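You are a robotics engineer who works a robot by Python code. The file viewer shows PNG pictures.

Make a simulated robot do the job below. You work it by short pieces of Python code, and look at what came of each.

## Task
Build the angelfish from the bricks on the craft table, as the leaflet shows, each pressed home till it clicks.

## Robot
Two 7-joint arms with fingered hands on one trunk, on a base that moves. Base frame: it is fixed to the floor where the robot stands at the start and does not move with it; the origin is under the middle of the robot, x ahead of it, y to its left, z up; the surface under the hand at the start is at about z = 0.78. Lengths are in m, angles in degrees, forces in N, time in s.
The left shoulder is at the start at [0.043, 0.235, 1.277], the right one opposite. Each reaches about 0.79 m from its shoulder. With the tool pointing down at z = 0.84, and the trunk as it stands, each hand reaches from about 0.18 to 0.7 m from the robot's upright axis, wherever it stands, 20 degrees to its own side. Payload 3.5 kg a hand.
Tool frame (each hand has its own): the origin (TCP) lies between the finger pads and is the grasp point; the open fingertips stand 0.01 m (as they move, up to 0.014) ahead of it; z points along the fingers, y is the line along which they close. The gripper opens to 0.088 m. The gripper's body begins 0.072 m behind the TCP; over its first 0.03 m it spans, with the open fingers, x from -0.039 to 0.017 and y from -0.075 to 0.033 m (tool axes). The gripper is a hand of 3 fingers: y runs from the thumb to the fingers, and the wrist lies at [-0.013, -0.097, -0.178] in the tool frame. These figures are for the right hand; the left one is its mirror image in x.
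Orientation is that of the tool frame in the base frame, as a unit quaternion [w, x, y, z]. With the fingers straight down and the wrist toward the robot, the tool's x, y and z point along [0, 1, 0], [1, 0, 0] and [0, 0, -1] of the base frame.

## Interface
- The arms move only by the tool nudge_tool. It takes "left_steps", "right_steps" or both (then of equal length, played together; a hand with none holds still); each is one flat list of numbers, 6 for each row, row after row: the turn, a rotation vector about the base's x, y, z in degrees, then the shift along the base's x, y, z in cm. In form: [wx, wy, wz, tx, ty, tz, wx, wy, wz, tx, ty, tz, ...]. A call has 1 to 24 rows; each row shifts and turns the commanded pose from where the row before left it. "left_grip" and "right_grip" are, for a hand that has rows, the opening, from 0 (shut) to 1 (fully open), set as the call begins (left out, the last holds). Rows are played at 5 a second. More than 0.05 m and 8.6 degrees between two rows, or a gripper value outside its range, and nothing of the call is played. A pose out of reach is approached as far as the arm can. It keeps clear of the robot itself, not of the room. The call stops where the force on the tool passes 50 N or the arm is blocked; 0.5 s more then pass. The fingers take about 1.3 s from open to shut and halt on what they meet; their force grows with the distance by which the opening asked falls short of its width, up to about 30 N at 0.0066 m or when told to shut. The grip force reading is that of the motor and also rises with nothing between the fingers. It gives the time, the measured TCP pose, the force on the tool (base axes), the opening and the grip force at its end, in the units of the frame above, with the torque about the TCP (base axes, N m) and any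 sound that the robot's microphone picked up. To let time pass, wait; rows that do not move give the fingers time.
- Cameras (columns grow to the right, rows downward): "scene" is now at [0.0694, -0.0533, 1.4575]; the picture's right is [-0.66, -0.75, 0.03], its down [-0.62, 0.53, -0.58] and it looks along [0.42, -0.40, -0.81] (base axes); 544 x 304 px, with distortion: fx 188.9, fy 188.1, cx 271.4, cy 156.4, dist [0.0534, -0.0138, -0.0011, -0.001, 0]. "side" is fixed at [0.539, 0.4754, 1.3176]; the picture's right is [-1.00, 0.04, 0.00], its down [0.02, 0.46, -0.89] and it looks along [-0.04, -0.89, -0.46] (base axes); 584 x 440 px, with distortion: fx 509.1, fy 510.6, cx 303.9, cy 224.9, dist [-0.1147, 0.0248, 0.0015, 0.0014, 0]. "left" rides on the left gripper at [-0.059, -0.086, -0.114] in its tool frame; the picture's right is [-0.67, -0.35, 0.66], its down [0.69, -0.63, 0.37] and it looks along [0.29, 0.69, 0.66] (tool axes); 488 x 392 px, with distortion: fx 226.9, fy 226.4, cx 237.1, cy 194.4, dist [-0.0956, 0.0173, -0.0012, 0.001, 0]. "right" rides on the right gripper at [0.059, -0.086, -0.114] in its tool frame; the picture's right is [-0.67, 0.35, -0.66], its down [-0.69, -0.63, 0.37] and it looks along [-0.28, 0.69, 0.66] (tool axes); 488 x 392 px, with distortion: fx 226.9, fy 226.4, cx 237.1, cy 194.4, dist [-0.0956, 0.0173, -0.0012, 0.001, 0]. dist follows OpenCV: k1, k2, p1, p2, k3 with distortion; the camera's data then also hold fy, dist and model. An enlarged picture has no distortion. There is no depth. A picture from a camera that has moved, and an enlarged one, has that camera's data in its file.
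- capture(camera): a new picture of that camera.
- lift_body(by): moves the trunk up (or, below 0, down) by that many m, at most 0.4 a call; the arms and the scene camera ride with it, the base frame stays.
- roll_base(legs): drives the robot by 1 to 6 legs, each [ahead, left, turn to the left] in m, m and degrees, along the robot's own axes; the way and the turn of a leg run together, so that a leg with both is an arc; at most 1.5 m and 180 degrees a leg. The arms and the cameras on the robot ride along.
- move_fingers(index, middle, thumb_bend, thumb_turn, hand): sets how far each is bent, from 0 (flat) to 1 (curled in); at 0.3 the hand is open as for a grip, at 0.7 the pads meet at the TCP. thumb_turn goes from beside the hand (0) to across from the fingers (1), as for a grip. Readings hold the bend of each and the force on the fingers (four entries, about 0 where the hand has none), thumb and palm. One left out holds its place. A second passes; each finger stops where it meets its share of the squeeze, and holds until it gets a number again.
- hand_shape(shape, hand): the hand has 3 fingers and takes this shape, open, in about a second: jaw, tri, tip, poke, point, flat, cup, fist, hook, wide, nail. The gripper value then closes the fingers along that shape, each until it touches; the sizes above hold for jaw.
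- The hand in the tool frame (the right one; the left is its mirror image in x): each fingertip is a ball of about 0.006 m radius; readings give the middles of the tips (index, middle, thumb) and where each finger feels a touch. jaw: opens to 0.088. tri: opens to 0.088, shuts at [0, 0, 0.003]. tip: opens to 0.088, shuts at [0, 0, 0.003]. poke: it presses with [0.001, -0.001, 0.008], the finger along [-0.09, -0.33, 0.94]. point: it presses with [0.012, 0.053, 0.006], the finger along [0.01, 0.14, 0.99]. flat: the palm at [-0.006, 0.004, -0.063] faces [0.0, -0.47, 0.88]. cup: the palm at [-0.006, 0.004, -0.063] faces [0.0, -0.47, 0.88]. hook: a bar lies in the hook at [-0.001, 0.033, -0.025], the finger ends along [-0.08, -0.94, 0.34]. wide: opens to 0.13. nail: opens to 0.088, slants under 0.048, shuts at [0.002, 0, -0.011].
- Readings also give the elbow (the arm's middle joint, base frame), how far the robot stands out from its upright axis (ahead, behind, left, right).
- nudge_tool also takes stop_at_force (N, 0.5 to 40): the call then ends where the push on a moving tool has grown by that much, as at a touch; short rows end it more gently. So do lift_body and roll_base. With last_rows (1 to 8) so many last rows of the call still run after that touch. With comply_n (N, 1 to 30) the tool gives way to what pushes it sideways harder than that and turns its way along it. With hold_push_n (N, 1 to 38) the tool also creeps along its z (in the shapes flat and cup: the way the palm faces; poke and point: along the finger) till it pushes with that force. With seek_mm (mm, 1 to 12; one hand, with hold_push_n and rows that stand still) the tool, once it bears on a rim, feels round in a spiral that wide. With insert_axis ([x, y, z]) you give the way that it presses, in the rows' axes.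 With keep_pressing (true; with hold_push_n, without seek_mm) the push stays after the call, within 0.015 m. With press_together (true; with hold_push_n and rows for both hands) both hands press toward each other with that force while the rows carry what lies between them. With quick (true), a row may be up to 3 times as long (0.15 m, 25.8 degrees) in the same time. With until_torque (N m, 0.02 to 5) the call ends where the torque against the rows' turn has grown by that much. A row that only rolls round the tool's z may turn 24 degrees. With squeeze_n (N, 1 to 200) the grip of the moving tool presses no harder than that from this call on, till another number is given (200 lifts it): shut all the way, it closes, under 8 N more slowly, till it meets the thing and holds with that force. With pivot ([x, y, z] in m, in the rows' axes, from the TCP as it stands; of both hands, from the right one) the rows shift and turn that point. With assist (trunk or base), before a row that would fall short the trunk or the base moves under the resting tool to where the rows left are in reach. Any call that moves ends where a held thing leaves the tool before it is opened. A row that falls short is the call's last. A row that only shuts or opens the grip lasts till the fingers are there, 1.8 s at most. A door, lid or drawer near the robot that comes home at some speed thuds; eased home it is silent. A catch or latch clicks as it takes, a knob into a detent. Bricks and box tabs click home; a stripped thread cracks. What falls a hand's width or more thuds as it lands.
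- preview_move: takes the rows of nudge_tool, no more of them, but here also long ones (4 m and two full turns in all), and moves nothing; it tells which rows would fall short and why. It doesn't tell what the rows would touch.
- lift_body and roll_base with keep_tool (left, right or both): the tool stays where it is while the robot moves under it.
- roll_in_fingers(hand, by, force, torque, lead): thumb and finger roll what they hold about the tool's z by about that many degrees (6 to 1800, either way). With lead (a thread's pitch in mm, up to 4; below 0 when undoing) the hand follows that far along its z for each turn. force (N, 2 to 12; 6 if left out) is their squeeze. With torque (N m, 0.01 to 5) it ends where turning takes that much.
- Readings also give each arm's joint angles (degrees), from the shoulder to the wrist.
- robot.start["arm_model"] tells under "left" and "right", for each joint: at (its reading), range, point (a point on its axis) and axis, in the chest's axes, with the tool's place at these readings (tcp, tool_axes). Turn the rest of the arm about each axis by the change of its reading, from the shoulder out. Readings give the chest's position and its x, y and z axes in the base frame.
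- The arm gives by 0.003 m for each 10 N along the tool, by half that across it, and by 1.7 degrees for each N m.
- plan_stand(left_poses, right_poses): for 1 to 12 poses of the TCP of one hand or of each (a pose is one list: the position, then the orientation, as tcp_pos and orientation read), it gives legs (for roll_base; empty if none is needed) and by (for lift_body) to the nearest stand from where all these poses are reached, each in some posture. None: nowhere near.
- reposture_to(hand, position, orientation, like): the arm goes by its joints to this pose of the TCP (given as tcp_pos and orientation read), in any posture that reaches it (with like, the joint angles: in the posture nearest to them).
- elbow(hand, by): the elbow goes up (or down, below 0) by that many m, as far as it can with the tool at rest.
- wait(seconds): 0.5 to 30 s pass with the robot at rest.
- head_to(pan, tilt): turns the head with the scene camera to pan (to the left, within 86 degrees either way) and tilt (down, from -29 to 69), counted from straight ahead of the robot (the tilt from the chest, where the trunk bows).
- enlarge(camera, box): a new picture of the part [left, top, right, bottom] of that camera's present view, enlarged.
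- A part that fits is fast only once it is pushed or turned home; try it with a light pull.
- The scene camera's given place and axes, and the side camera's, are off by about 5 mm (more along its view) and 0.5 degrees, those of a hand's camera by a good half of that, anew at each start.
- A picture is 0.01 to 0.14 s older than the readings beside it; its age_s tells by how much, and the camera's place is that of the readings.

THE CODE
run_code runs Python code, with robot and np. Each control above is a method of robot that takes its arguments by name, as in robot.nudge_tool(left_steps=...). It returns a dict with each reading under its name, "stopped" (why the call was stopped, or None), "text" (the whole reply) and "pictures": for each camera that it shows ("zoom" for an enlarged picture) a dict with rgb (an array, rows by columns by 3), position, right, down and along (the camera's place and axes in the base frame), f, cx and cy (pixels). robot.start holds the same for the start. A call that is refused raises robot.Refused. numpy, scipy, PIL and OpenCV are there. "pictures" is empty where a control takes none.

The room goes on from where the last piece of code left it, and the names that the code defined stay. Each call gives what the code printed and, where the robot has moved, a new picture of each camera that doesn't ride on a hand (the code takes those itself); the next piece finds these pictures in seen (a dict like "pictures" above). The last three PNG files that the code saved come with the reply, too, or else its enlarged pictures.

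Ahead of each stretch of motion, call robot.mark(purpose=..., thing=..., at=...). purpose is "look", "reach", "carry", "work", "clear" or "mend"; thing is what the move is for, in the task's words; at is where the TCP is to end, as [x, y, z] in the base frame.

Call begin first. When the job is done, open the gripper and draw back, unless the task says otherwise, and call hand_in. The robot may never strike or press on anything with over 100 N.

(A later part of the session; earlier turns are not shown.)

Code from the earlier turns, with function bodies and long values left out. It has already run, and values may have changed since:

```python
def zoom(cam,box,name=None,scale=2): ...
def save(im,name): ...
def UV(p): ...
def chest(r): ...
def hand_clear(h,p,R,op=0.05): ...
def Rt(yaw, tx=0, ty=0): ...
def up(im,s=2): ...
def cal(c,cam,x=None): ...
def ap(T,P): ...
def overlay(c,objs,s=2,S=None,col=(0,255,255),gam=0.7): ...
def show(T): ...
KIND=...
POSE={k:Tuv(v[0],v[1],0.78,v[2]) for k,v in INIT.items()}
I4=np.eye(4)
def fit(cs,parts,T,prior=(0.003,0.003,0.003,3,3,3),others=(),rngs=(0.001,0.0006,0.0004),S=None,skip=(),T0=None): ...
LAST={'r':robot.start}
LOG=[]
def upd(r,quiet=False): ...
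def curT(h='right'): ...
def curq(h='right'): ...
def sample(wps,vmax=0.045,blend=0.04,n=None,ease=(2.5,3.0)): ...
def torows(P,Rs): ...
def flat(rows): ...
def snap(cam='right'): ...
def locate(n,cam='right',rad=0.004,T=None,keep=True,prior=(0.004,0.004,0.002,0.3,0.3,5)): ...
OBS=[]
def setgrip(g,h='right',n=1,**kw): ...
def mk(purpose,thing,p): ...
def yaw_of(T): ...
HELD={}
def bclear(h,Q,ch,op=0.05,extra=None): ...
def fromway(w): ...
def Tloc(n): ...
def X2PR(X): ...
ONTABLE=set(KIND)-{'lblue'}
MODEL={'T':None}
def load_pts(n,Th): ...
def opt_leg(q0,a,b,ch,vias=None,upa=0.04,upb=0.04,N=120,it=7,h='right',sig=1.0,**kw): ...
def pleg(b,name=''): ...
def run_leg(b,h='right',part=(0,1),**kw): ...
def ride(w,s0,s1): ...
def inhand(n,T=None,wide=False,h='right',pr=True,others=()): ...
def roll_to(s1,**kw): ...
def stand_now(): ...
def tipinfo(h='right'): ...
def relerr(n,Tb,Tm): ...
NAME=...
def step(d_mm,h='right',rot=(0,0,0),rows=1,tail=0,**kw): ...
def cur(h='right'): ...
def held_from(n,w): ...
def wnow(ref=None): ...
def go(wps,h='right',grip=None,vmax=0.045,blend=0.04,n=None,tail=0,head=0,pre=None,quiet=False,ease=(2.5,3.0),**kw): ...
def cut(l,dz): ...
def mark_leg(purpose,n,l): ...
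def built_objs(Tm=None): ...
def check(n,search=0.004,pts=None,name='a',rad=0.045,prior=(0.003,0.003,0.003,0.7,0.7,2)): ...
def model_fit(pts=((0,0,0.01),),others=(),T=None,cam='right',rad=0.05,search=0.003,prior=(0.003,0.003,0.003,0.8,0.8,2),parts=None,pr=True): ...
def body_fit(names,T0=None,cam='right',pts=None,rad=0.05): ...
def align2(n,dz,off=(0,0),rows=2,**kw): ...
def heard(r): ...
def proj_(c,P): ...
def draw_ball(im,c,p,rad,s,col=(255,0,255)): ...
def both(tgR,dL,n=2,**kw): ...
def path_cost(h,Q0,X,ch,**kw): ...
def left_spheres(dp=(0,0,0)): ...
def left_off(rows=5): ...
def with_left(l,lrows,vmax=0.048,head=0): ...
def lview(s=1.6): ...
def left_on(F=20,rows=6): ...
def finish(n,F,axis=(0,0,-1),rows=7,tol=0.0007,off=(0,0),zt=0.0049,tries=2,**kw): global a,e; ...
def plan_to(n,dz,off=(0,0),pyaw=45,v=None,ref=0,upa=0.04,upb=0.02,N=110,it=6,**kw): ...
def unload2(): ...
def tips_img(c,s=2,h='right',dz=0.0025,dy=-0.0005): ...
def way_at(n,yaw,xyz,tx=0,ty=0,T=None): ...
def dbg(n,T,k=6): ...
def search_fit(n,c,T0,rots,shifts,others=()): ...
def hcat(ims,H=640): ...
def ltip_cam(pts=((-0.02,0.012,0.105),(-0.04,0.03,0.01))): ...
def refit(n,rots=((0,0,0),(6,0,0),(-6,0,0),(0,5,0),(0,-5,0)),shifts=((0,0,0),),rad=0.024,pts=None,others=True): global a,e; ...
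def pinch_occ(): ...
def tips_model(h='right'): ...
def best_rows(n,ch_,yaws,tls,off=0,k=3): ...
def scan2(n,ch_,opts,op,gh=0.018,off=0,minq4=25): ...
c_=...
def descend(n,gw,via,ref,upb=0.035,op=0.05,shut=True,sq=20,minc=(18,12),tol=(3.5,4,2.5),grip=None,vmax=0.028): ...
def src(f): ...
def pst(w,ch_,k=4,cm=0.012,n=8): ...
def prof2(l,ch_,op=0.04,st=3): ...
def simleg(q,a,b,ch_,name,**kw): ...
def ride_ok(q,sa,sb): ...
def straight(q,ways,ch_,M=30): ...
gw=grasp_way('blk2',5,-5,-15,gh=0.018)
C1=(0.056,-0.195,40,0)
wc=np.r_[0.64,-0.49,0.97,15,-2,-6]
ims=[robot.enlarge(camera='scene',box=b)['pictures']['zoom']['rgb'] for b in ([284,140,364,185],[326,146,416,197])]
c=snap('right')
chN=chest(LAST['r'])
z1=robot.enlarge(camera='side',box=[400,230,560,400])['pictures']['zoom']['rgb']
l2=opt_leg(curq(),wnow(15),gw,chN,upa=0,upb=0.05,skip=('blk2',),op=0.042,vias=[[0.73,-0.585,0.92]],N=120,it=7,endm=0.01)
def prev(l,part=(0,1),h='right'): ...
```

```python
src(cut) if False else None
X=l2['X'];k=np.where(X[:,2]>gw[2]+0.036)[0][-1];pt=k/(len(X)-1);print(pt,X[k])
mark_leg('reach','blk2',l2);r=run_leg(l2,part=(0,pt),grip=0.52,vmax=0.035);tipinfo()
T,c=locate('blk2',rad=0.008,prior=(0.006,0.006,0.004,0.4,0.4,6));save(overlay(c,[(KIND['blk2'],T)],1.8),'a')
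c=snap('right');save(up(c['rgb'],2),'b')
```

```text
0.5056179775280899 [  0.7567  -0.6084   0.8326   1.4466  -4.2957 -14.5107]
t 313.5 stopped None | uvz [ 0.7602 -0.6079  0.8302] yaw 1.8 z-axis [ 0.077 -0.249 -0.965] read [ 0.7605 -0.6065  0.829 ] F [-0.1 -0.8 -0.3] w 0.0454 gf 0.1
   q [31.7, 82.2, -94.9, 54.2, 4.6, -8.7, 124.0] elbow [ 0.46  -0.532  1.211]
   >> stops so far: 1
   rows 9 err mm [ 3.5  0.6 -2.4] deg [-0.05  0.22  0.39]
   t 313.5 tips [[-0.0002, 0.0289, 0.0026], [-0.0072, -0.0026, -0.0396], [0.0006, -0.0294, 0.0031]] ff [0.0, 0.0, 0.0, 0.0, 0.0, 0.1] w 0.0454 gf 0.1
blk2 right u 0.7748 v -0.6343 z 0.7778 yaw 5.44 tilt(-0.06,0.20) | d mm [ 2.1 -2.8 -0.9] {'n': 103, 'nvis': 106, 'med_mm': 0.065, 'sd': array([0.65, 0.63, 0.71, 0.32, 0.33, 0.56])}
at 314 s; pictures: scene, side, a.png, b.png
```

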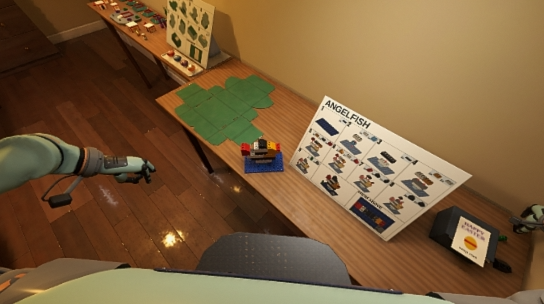

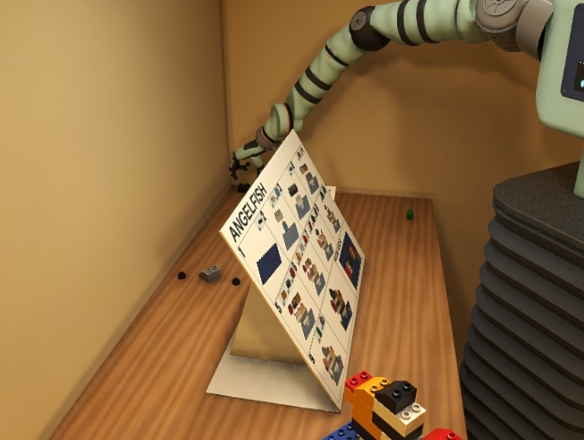

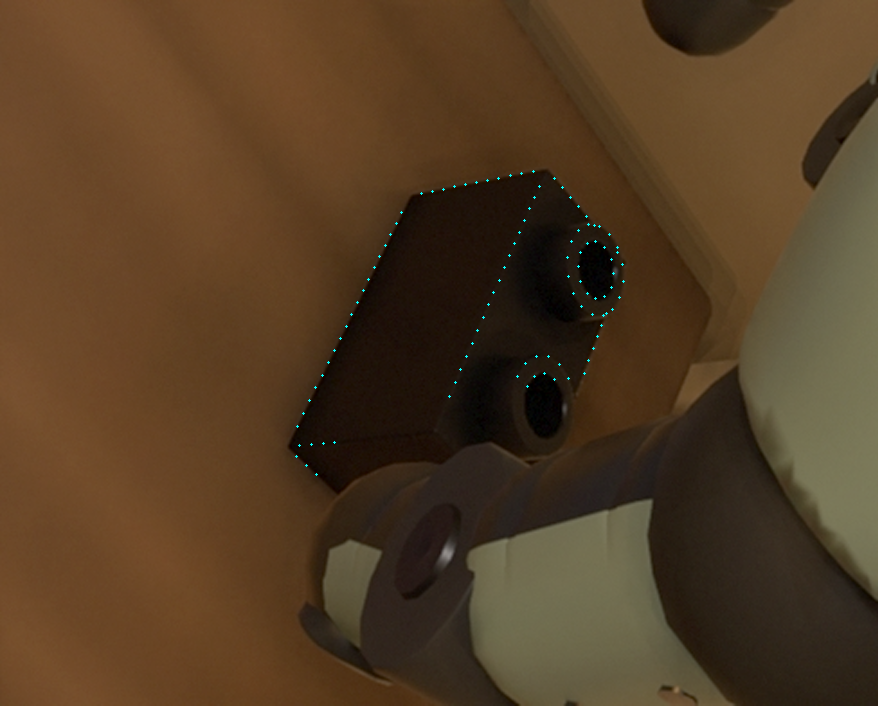

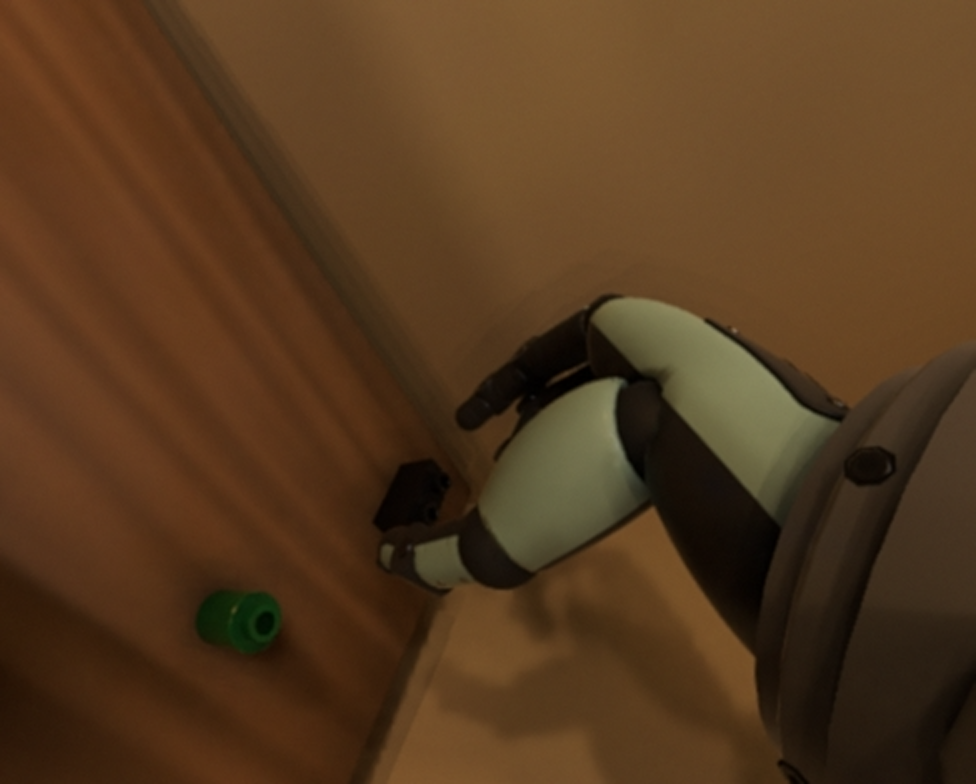

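```python
T0=T.copy();T0[2,3]=0.7787
T,info=fit([c_] if False else [OBS[-1][1]],[(KIND['blk2'],I4)],T0,prior=(0.006,0.006,0.0005,0.3,0.3,6));print(show(T),info);POSE['blk2']=T
def tip_way(n,yaw,tx,ty,h=0.013,off=0.0,mid=(0.0002,-0.001,0.0055)):
    T=POSE[n];y0=yaw_of(T);k=np.round((yaw-y0)/90)*90;yw=y0+k if KIND[n][0] not in('round','rplate') else yaw
    R=Rt(yw,tx,ty);c=T[:3,3]+Rt(yw)[:,0]*off+[0,0,h];return np.r_[UV(c-R@np.array(mid)),yw,tx,ty]
gw=tip_way('blk2',5,-4,-20);print(gw,(hand_clear('right',*fromway(gw),op=0.045)*1000).round())
l=opt_leg(curq(),wnow(5),gw,chest(LAST['r']),vias=[np.r_[gw[0]-0.001,gw[1]+0.006,gw[2]+0.032,4,-4,-19]],upa=0,upb=0.02,skip=('blk2',),N=60,it=4,op=0.045,endm=0.01,sig=0.1);pleg(l);prof2(l,chest(LAST['r']),st=5);prev(l)
```

```text
u 0.7741 v -0.6338 z 0.7785 yaw 5.36 tilt(-0.06,0.31) {'n': 104, 'nvis': 106, 'med_mm': 0.096, 'sd': array([0.38, 0.38, 0.41, 0.26, 0.26, 0.53])}
[  0.7746  -0.6321   0.7968   5.3588  -4.     -20.    ] [16. 15. 42. 11.  9. 48. 11. 10. 53. 18. 56. 45. 46. 35. 42. 11. 39. 38.]
 cost 0.81 arm/hand/self/joint/err/viol/len [ 37  11 295  23   0   0   7] qend [ 27  66 -88  25  -6   4 118]
0 [  0.76  -0.61   0.83   1.84  -4.08 -14.56] [ 32  81 -96  52   5  -7 124] 51 31 322 48
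5 [  0.76  -0.61   0.83   2.54  -4.22 -15.23] [ 32  81 -95  52   4  -7 123] 50 30 322 49
10 [  0.76  -0.61   0.83   3.42  -4.4  -16.11] [ 31  81 -94  51   3  -7 123] 49 29 322 49
15 [  0.76  -0.61   0.83   4.46  -4.6  -17.16] [ 30  80 -92  50   1  -7 122] 47 28 321 48
20 [  0.77  -0.62   0.83   5.58  -4.79 -18.34] [ 29  79 -90  48  -1  -7 122] 45 27 320 46
25 [  0.77  -0.62   0.82   6.67  -4.93 -19.62] [ 27  78 -88  46  -3  -6 121] 42 25 318 44
30 [  0.77  -0.63   0.82   6.96  -4.75 -20.52] [ 27  75 -88  40  -5  -4 120] 39 22 314 38
35 [  0.77  -0.63   0.81   5.93  -4.25 -20.22] [ 27  72 -89  35  -4  -1 120] 37 19 307 33
40 [  0.77  -0.63   0.8    5.4   -4.02 -20.02] [ 27  69 -89  29  -5   2 120] 37 17 301 27
45 [  0.77  -0.63   0.8    5.36  -4.   -20.  ] [ 27  66 -88  25  -6   4 118] 37 11 295 23
every row is in reach
right fingertips at the last pose, as now bent (base frame): [[0.664, -0.775, 0.797], [0.63, -0.763, 0.837], [0.605, -0.769, 0.792]]
at 314 s; pictures: scene, side
```

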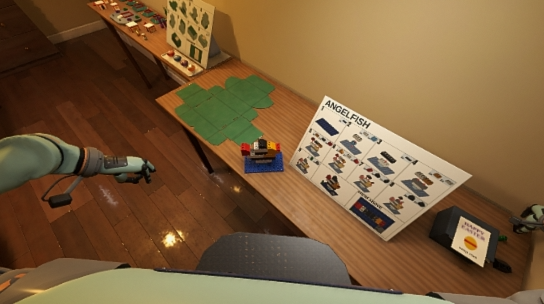

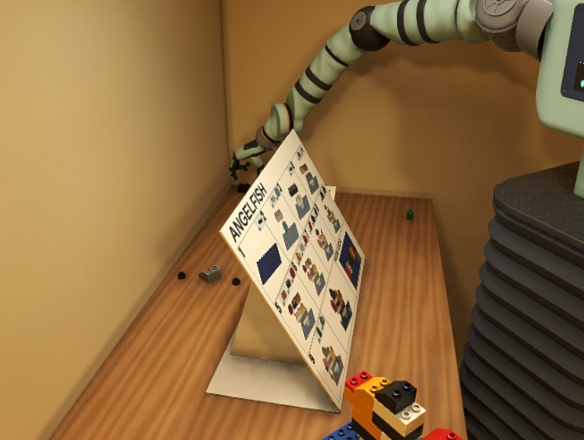

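```python
gw=tip_way('blk2',5,-4,-17.5);print(gw,(hand_clear('right',*fromway(gw),op=0.045)*1000).round())
mk('reach',NAME['blk2'],fromway(gw)[0])
r=go([fromway(np.r_[gw[0]-0.002,gw[1]+0.007,gw[2]+0.028,4.5,-4,-16.5]),fromway(gw+[0,0,0.015,0,0,0]),fromway(gw)],vmax=0.016,blend=0.012);tipinfo()
def at_grip(n,gw,rad=0.003):
    ex=held_from(n,gw)[:3,3]*1000
    T,c=locate(n,rad=rad,prior=(0.003,0.003,0.0012,0.4,0.4,5));POSE[n]=T;pt=ap(np.linalg.inv(curT()),T[:3,3])*1000;print('in tool',pt.round(1),'expected',ex.round(1))
    tp=[ap(np.linalg.inv(T),ap(curT(),np.array(t)+[0,-0.0005,0.0025]))*1000 for t in LAST['r']['right_fingertips']];print('tips in part',np.round(tp,1).tolist())
    save(overlay(c,[(KIND[n],T)],1.6),'a');return T,c
T,c=at_grip('blk2',gw)
```

```text
[  0.7746  -0.6323   0.7968   5.3588  -4.     -17.5   ] [16. 15. 42. 10.  9. 47. 11.  9. 50. 18. 53. 45. 41. 29. 35. 15. 43. 42.]
t 315.0 stopped None | uvz [ 0.7741 -0.6329  0.7977] yaw 5.2 z-axis [ 0.093 -0.29  -0.953] read [ 0.7749 -0.6318  0.7987] F [ 0.2 -0.1  0.8] w 0.0454 gf 0.1
   q [24.4, 67.2, -82.0, 25.4, -5.3, 7.0, 113.9] elbow [ 0.448 -0.506  1.133]
   >> stops so far: 1
   rows 6 err mm [-0.5 -0.5  0.9] deg [ 0.22  0.05 -0.1 ]
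   t 315.0 tips [[-0.0002, 0.0289, 0.0026], [-0.0072, -0.0026, -0.0396], [0.0006, -0.0294, 0.0031]] ff [0.1, 0.0, 0.1, 0.0, 0.0, 0.0] w 0.0454 gf 0.1
blk2 right u 0.7733 v -0.6338 z 0.7776 yaw 4.95 tilt(-0.11,0.07) | d mm [-0.9  0.  -0.9] {'n': 136, 'nvis': 138, 'med_mm': 0.074, 'sd': array([0.5 , 0.38, 0.42, 0.3 , 0.29, 0.37])}
in tool [ 5.1 -2.3 19.4] expected [ 4.1 -1.9 17.9]
tips in part [[29.6, -0.7, 17.2], [-4.7, 4.9, 57.4], [-28.5, -0.4, 12.6]]
at 315 s; pictures: scene, side, a.png
```

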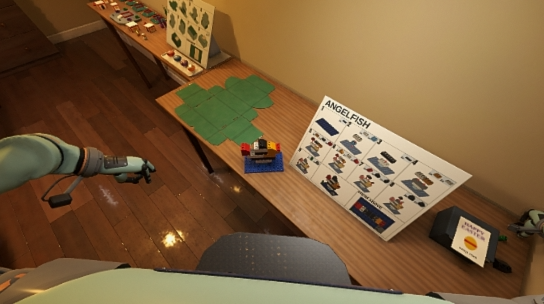

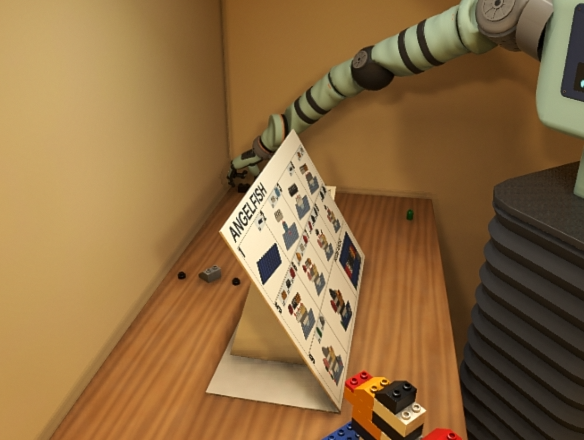

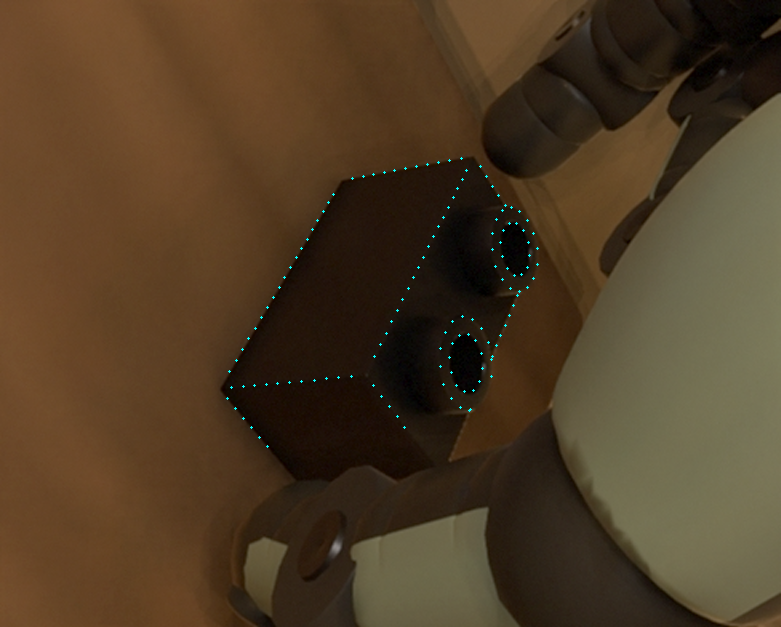

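```python
r=step([0,0.3,-2.8]);
T=POSE['blk2'];print('tips in part',np.round([ap(np.linalg.inv(T),ap(curT(),np.array(t)+[0,-0.0005,0.0025]))*1000 for t in LAST['r']['right_fingertips']],1).tolist())
zi=ap(np.linalg.inv(T),ap(curT(),np.array(LAST['r']['right_fingertips'][0])+[0,-0.0005,0.0025]))[2]
if 0.012<zi<0.0158:
    setgrip(0,squeeze_n=16);tipinfo();ONTABLE.discard('blk2');T,c=inhand('blk2',POSE['blk2']);save(overlay(c,[(KIND['blk2'],T)],1.6),'a')
    print('tips in part',np.round([ap(np.linalg.inv(T),ap(curT(),np.array(t)+[0,-0.0005,0.0025]))*1000 for t in LAST['r']['right_fingertips']],1).tolist())
```

```text
t 315.7 stopped None | uvz [ 0.7755 -0.6313  0.7949] yaw 5.3 z-axis [ 0.097 -0.29  -0.952] read [ 0.7763 -0.6301  0.7939] F [1.  0.  0.6] w 0.0454 gf 0.0
   q [24.4, 66.2, -81.7, 23.9, -5.4, 7.4, 113.4] elbow [ 0.452 -0.504  1.13 ]
   >> stops so far: 1
tips in part [[31.1, 0.8, 14.5], [-3.3, 6.4, 54.5], [-27.0, 1.0, 9.7]]
t 317.0 stopped None | uvz [ 0.7755 -0.6313  0.795 ] yaw 5.3 z-axis [ 0.097 -0.29  -0.952] read [ 0.7764 -0.6301  0.7941] F [ 0.1 -0.1  0.9] w 0.0287 gf 15.9
   q [24.4, 66.2, -81.7, 24.0, -5.4, 7.4, 113.4] elbow [ 0.452 -0.504  1.13 ]
   >> stops so far: 1
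   tips [[-0.0008, 0.0183, 0.0034], [-0.0068, -0.0026, -0.0422], [-0.0001, -0.0215, 0.0018]] ff [10.8, 0.0, 0.1, 0.0, 10.9, 0.0]
   t 317.0 tips [[-0.0008, 0.0183, 0.0034], [-0.0068, -0.0026, -0.0422], [-0.0001, -0.0215, 0.0018]] ff [10.8, 0.0, 0.1, 0.0, 10.9, 0.0] w 0.0287 gf 15.9
held blk2 u 0.7752 v -0.6341 z 0.7784 yaw 4.89 tilt(-0.83,-0.51) in tool mm [ 2.25 -1.78 16.63] x-axis [0.01  0.998 0.057] z [-0.304  0.058 -0.951] {'n': 89, 'nvis': 94, 'med_mm': 0.041, 'sd': array([0.76, 0.58, 0.59, 0.49, 0.63, 0.56])}
tips in part [[18.9, 0.5, 12.3], [-4.6, 8.5, 56.2], [-20.9, 1.3, 11.3]]
at 317 s; pictures: scene, side, a.png
```

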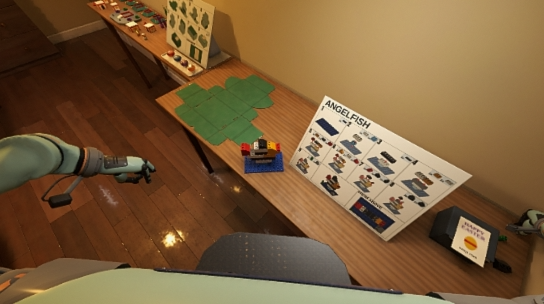

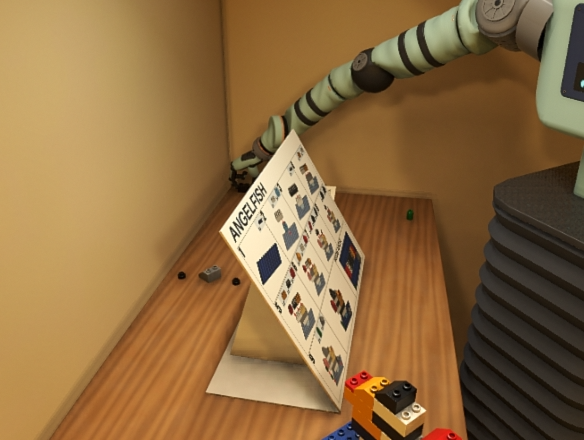

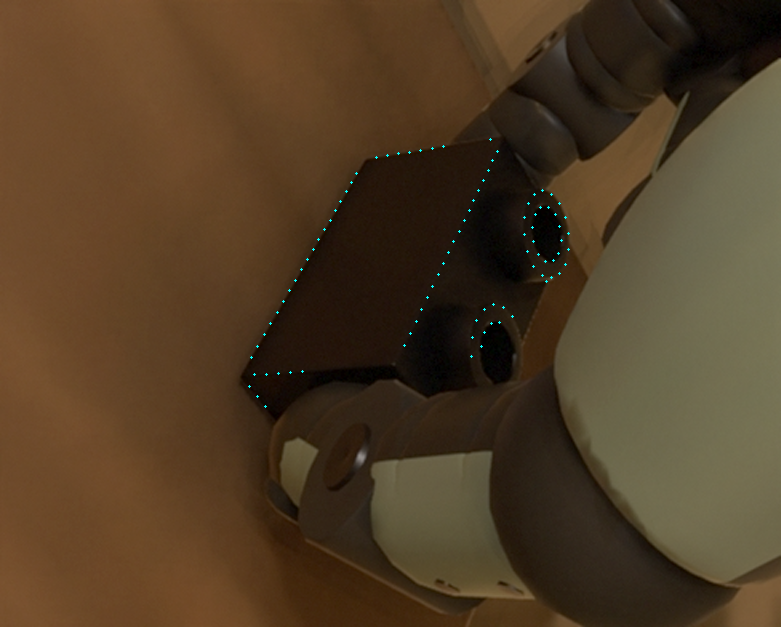

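```python
print([np.r_[UV(np.array([*d['robot x, y, heading'][:2],0]))[:2],d['robot x, y, heading'][2]+11.4].round(4) for d in LOG if 112<d['time_s']<113][:1])
sN=stand_now();chN=chest(LAST['r'])
wc=np.r_[0.63,-0.49,0.97,14,-2,-9]
lo=opt_leg(curq(),wnow(5),wc,chN,upa=0.045,upb=0,vias=[[0.73,-0.585,0.92]],skip=('blk2',),load=load_pts('blk2',HELD['blk2']),op=0.032,N=110,it=6,endm=0.01);pleg(lo);prof2(lo,chN,st=5)
F1=(0.0,-0.01,11.4,0);print('ride',ride_ok(lo['Q'][-1],sN,F1),ride(wc,sN,F1).round(2))
if lo['info'][0]>20 and lo['info'][1]>12 and lo['info'][4]<4 and lo['info'][5]<2:
    mk('carry',NAME['blk2'],fromway(wc)[0]);r=run_leg(lo,vmax=0.04);print(heard(r));tipinfo();print('ride',ride_ok(curq(),stand_now(),F1))
    T,c=inhand('blk2');save(overlay(c,[(KIND['blk2'],T)],1.6),'a')
```

```text
[array([ 0.056 , -0.1763, 57.3   ])]
 cost 1.32 arm/hand/self/joint/err/viol/len [ 29  14 285  15   1   0  27] qend [ 44 119 -96 116  18 -26 109]
0 [  0.78  -0.63   0.8    5.35  -4.18 -17.32] [ 25  63 -82  17  -6  12 112] 29 14 285 15
5 [  0.77  -0.63   0.82   5.29  -4.13 -17.32] [ 26  74 -87  37  -4   1 119] 33 21 312 35
10 [  0.76  -0.61   0.83   5.1   -3.96 -17.32] [ 30  83 -93  54   1  -9 122] 48 36 325 50
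15 [  0.74  -0.6    0.85   4.88  -3.73 -17.29] [ 35  90 -97  69   7 -17 122] 66 55 331 50
20 [  0.72  -0.57   0.87   5.01  -3.47 -16.96] [ 38  96 -99  81  12 -24 120] 68 50 333 48
25 [  0.69  -0.55   0.89   5.81  -3.16 -16.11] [ 40 101 -99  92  15 -29 118] 59 48 332 46
30 [  0.67  -0.53   0.92   7.33  -2.84 -14.71] [ 42 107 -99 101  17 -31 117] 51 64 330 40
35 [  0.66  -0.52   0.94   9.42  -2.53 -12.87] [ 43 112 -98 108  17 -31 114] 45 84 327 35
40 [  0.64  -0.5    0.96  11.77  -2.24 -10.87] [ 44 116 -97 113  17 -29 112] 41 89 324 31
45 [ 0.63 -0.49  0.97 14.   -2.   -9.  ] [ 44 119 -96 116  18 -26 109] 38 98 320 28
ride (array([38., 98.]), 179) [  0.38  -0.54   0.97 -12.57  -2.    -9.  ]
t 319.5 stopped None | uvz [ 0.6301 -0.4898  0.9706] yaw 14.0 z-axis [ 0.071 -0.149 -0.986] read [ 0.6286 -0.4876  0.9703] F [-0.7 -0.1  0.1] w 0.0264 gf 15.9
   q [46.6, 118.9, -98.5, 117.2, 17.9, -27.8, 109.0] elbow [ 0.381 -0.587  1.378]
   >> stops so far: 1
   rows 10 err mm [0.1 0.2 0.6] deg [-0.32  0.03 -0.05]
[]
   t 319.5 tips [[-0.0001, 0.0174, 0.0029], [-0.0065, -0.0018, -0.0492], [-0.0002, -0.0204, 0.0016]] ff [13.8, 0.0, 0.1, 0.0, 13.7, 0.0] w 0.0264 gf 15.9
ride (array([39., 98.]), 178)
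held blk2 u 0.6294 v -0.4905 z 0.9535 yaw 13.93 tilt(2.48,-7.79) in tool mm [ 2.22 -1.45 16.9 ] x-axis [0.006 0.999 0.042] z [-0.301  0.042 -0.953] {'n': 91, 'nvis': 93, 'med_mm': 0.053, 'sd': array([0.67, 0.53, 0.53, 0.46, 0.62, 0.54])}
at 320 s; pictures: scene, side, a.png
```

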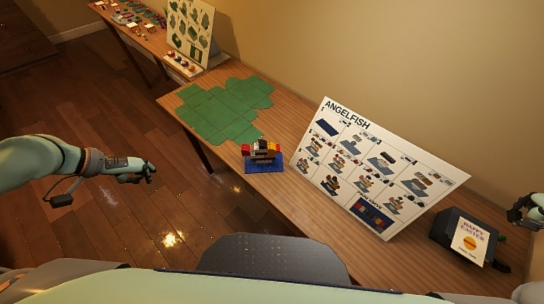

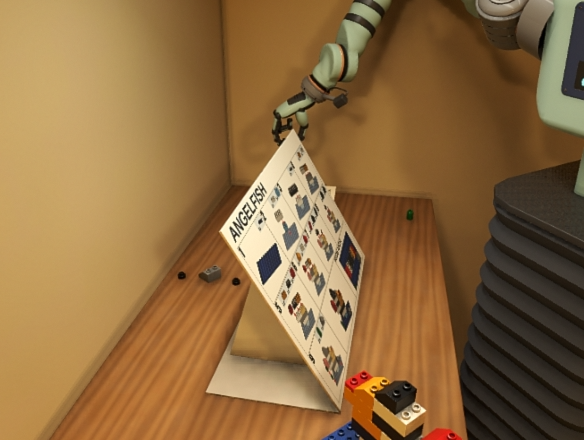

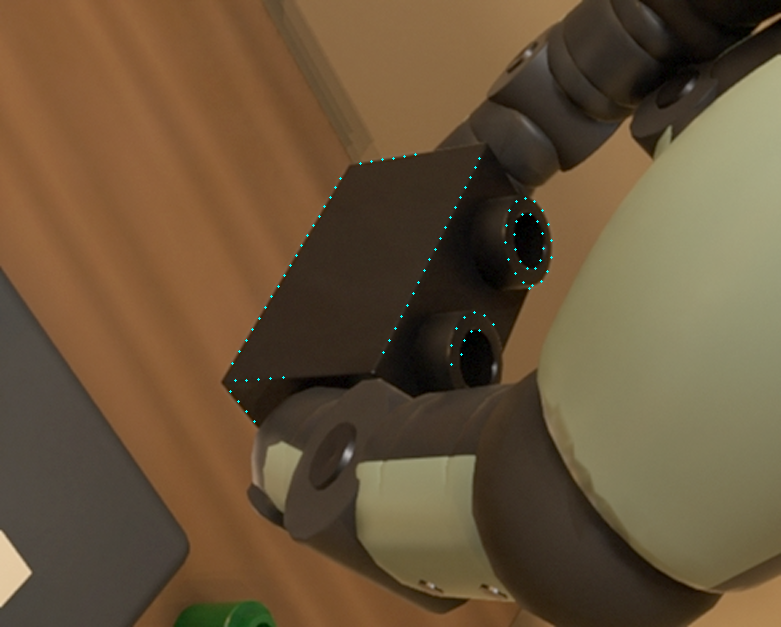

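```python
mk('carry',NAME['blk2'],(MODEL['T']@Tloc('blk2'))[:3,3]+[0,0,0.04])
r=roll_to(F1);print(heard(r))
l=plan_to('blk2',0.026,off=(-0.002,0),pyaw=46,ref=-10,upa=0,upb=0.02,v=[[0.42,-0.33,0.97],[0.42,-0.08,0.98],[0.39,0.12,0.975]]);prof2(l,chest(LAST['r']),st=5)
if not r['stopped'] and l['info'][0]>50 and l['info'][1]>30 and l['info'][4]<3 and l['info'][5]<1.5:
    r=run_leg(l,vmax=0.048);print(heard(r));e,a=check('blk2',search=0.006)
```

```text
leg [0.0263, 0.1777, -26.57] stand [ 0.0036 -0.01   10.7402  0.003 ]
t 321.9 stopped None | uvz [ 0.3776 -0.5489  0.9708] yaw -13.3 z-axis [-0.005 -0.168 -0.986] read [ 0.378  -0.5493  0.9712] F [ 0.4 -0.6  0.3] w 0.0265 gf 15.7
   q [46.6, 119.0, -98.3, 117.2, 18.2, -27.7, 108.7] elbow [ 0.117 -0.523  1.377]
   >> stops so far: 1
[]
  back  cost 0.78 arm/hand/self/joint/err/viol/len [100  49 108  17   1   0  77] qend [ 78   8 -89  93  57 -94  99]
0 [  0.38  -0.55   0.97 -13.27  -1.99  -9.47] [ 47 118 -99 116  17 -27 109] 103 115 321 28
5 [ 0.4  -0.49  0.96 -5.74 -1.86 -9.39] [ 48 113 -96 120  19 -32 106] 101 145 304 24
10 [ 0.43 -0.42  0.95  3.09 -1.79 -9.5 ] [ 50 105 -94 123  23 -40 101] 101 104 260 21
15 [ 0.45 -0.33  0.93 12.01 -1.87 -9.97] [ 54  94 -93 125  28 -51  99] 114 51 210 19
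20 [  0.45  -0.23   0.93  19.74  -2.15 -10.92] [ 58  79 -91 127  34 -65 100] 149 46 163 17
25 [  0.44  -0.13   0.93  26.43  -2.53 -12.15] [ 62  63 -90 127  42 -81 103] 197 61 134 17
30 [  0.42  -0.03   0.95  36.24  -2.57 -12.78] [ 68  47 -89 123  48 -88 102] 215 88 121 21
35 [  0.4    0.06   0.97  48.97  -2.11 -12.87] [ 74  36 -88 117  53 -85  93] 206 120 125 27
40 [  0.38   0.14   0.97  51.19  -2.06 -14.95] [ 78  21 -87 106  57 -89  94] 207 156 118 38
45 [  0.37   0.18   0.94  46.38  -2.37 -17.53] [ 78   8 -89  93  57 -94  99] 216 179 108 31
t 326.2 stopped None | uvz [0.3738 0.1849 0.945 ] yaw 46.7 z-axis [ 0.243 -0.176 -0.954] read [0.373  0.1842 0.9439] F [0.6 0.5 0.8] w 0.0259 gf 15.0
   q [77.3, 7.9, -88.2, 93.0, 57.1, -94.8, 98.4] elbow [ 0.354 -0.132  1.18 ]
   >> stops so far: 1
   rows 19 err mm [2.3 1.9 1.6] deg [0.12 0.19 0.34]
[]
held blk2 u 0.3757 v 0.1818 z 0.9286 yaw 47.84 tilt(-1.01,0.67) in tool mm [ 1.61 -1.62 16.64] x-axis [0.03  0.999 0.03 ] z [-0.277  0.037 -0.96 ] {'n': 89, 'nvis': 90, 'med_mm': 0.046, 'sd': array([0.68, 0.54, 0.54, 0.46, 0.68, 0.58])}
model right u 0.3916 v 0.1629 z 0.7803 yaw -44.05 tilt(0.09,-0.14) | d mm [-0.3  0.7  1.3] {'n': 3941, 'nvis': 4130, 'med_mm': 0.183, 'sd': array([0.04, 0.03, 0.08, 0.02, 0.02, 0.02])}
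  >> blk2 off its seat (col,row,up) mm [-1.01  2.6  26.62] deg [ 0.16 -1.36  1.89]
at 326 s; pictures: scene, side, a.png
```

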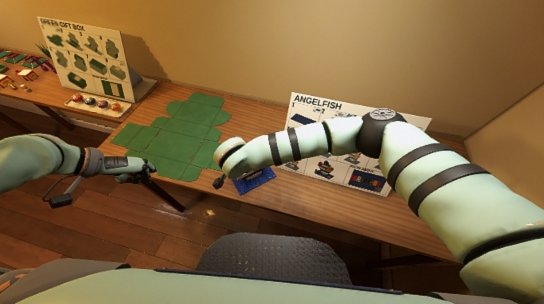

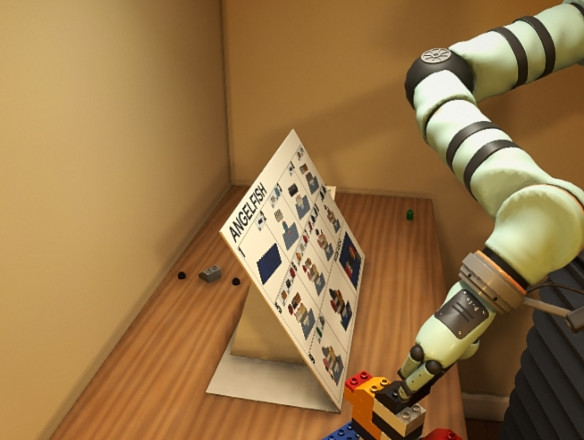

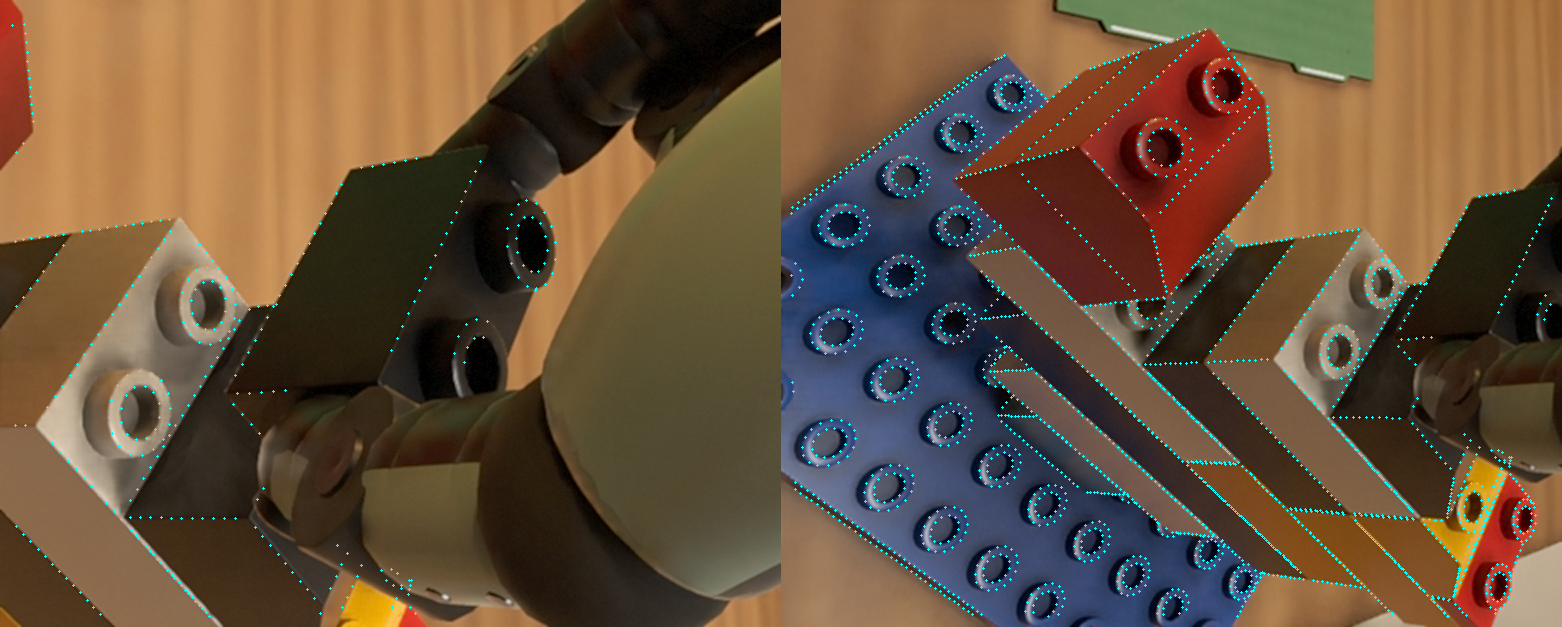

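```python
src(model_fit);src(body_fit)
T0=MODEL['T'].copy();T0[2,3]=0.779;Tb=curT()@HELD['blk2']
for pts in ([(-0.02,-0.005,0.115)],[(-0.02,-0.005,0.115),(-0.045,-0.02,0.01)]):
  for z0 in (0.779,0.7803):
    T0[2,3]=z0
    Tm,cs=model_fit(pts,others=[(KIND['blk2'],Tb)],T=T0,rad=0.035,search=0.003,prior=(0.003,0.003,0.002,0.7,0.7,2));relerr('blk2',Tb,Tm)
    if z0==0.779 and len(pts)==1: save(overlay(cs[0],[(k,Tm@np.linalg.inv(MODEL['T'])@t) for k,t in built_objs()]+[(KIND['blk2'],Tb)],2.6),'a')
```

```text
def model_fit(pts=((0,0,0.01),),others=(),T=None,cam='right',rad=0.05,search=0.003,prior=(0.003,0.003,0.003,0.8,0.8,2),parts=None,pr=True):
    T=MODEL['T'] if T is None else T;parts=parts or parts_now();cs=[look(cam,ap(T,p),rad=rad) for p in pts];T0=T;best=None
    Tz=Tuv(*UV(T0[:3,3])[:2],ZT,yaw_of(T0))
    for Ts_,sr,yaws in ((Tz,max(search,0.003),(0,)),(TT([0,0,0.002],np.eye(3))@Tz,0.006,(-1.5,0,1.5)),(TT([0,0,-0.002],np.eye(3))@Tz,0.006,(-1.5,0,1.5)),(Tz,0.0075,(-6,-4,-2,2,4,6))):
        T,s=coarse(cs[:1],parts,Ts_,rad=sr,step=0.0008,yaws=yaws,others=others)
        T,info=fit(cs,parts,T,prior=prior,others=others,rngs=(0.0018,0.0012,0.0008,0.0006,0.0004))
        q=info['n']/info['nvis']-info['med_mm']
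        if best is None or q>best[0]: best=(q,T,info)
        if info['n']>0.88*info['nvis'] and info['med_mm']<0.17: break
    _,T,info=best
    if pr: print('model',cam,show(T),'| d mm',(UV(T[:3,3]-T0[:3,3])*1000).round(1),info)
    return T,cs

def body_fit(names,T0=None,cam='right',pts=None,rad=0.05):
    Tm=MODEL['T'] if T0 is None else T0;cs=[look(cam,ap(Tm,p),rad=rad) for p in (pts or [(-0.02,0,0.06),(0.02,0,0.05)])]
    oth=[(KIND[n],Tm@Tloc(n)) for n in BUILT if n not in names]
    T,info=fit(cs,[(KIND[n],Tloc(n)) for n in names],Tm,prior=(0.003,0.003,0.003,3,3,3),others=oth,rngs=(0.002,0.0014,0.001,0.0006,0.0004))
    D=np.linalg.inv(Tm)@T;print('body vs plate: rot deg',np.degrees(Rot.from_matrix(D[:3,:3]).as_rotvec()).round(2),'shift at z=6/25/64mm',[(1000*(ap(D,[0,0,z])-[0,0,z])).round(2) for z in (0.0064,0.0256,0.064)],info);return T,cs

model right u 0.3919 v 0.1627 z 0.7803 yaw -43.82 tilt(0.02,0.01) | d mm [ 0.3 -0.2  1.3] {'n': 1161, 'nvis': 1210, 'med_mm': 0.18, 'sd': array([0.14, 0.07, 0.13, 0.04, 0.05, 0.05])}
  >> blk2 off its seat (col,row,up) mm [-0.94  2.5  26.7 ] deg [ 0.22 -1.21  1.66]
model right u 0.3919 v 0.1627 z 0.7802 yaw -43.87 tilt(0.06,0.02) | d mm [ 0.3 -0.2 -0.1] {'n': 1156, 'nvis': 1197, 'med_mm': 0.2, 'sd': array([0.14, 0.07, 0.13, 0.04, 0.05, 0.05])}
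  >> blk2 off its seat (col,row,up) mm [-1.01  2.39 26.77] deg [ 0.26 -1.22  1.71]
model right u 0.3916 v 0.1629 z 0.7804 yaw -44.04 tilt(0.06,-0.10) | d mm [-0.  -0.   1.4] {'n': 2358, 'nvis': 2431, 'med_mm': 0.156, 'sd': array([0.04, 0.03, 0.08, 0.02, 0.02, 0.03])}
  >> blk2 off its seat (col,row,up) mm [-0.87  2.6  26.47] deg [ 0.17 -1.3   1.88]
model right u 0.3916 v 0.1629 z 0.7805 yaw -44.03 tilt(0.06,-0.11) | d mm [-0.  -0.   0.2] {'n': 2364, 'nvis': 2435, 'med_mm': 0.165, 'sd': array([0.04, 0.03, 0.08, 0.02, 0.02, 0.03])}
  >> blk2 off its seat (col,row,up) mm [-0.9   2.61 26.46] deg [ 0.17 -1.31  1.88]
at 326 s; pictures: a.png
```

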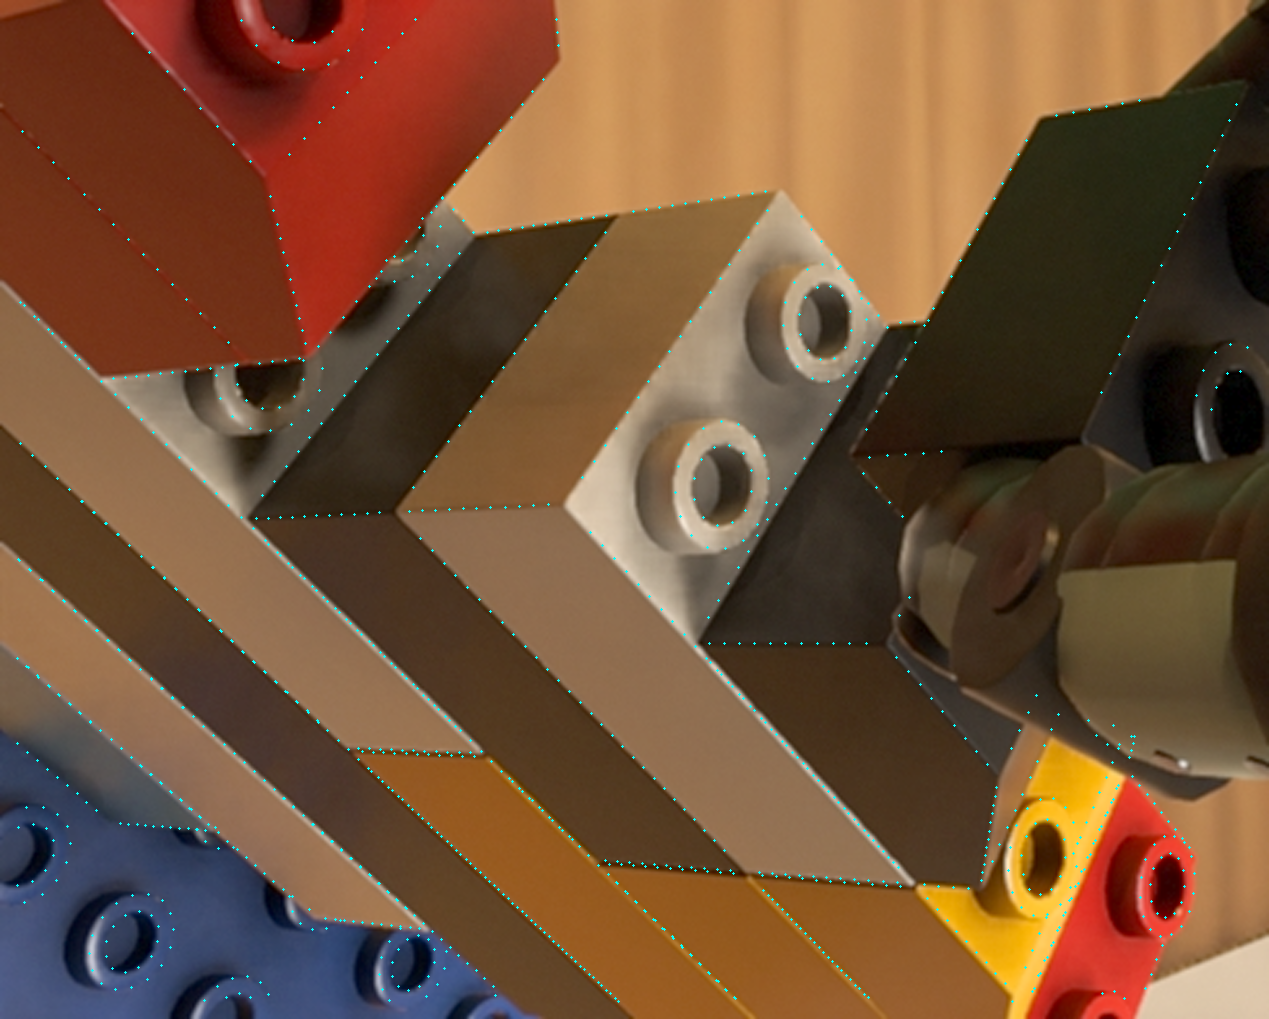

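```python
r=align2('blk2',0.0058,off=(-0.0012,0),rows=4);print(heard(r));e,a=check('blk2',search=0.003);print(tips_model())
```

```text
t 328.0 stopped None | uvz [0.3723 0.1822 0.9233] yaw 44.5 z-axis [ 0.223 -0.172 -0.96 ] read [0.3716 0.1817 0.9232] F [0.2 0.6 1.3] w 0.0258 gf 16.4
   q [75.3, 7.2, -90.1, 91.3, 54.8, -93.4, 101.0] elbow [ 0.351 -0.133  1.171]
   >> stops so far: 1
   rows 4 err mm [ 0.  -0.8 -1. ] deg [-0.1  -0.26 -0.27]
[]
held blk2 u 0.3733 v 0.1798 z 0.9069 yaw 44.26 tilt(-0.18,-0.30) in tool mm [ 2.22 -1.63 16.3 ] x-axis [0.005 0.999 0.034] z [-0.28   0.034 -0.959] {'n': 94, 'nvis': 95, 'med_mm': 0.063, 'sd': array([0.65, 0.53, 0.56, 0.45, 0.62, 0.53])}
model right u 0.3925 v 0.1629 z 0.7796 yaw -44.02 tilt(0.13,-0.03) | d mm [ 0.9 -0.  -0.7] {'n': 3546, 'nvis': 3672, 'med_mm': 0.171, 'sd': array([0.04, 0.03, 0.09, 0.03, 0.02, 0.02])}
  >> blk2 off its seat (col,row,up) mm [-1.75 -1.38  5.73] deg [ 0.41 -0.03 -1.71]
tips in model [[-25.7, 17.5, 139.3], [-35.2, -4.4, 190.2], [-27.5, -20.9, 138.9]]
[[-25.7198  17.4781 139.3428]
 [-35.1609  -4.3924 190.1656]
 [-27.4507 -20.9044 138.9009]]
at 328 s; pictures: scene, side, a.png
```

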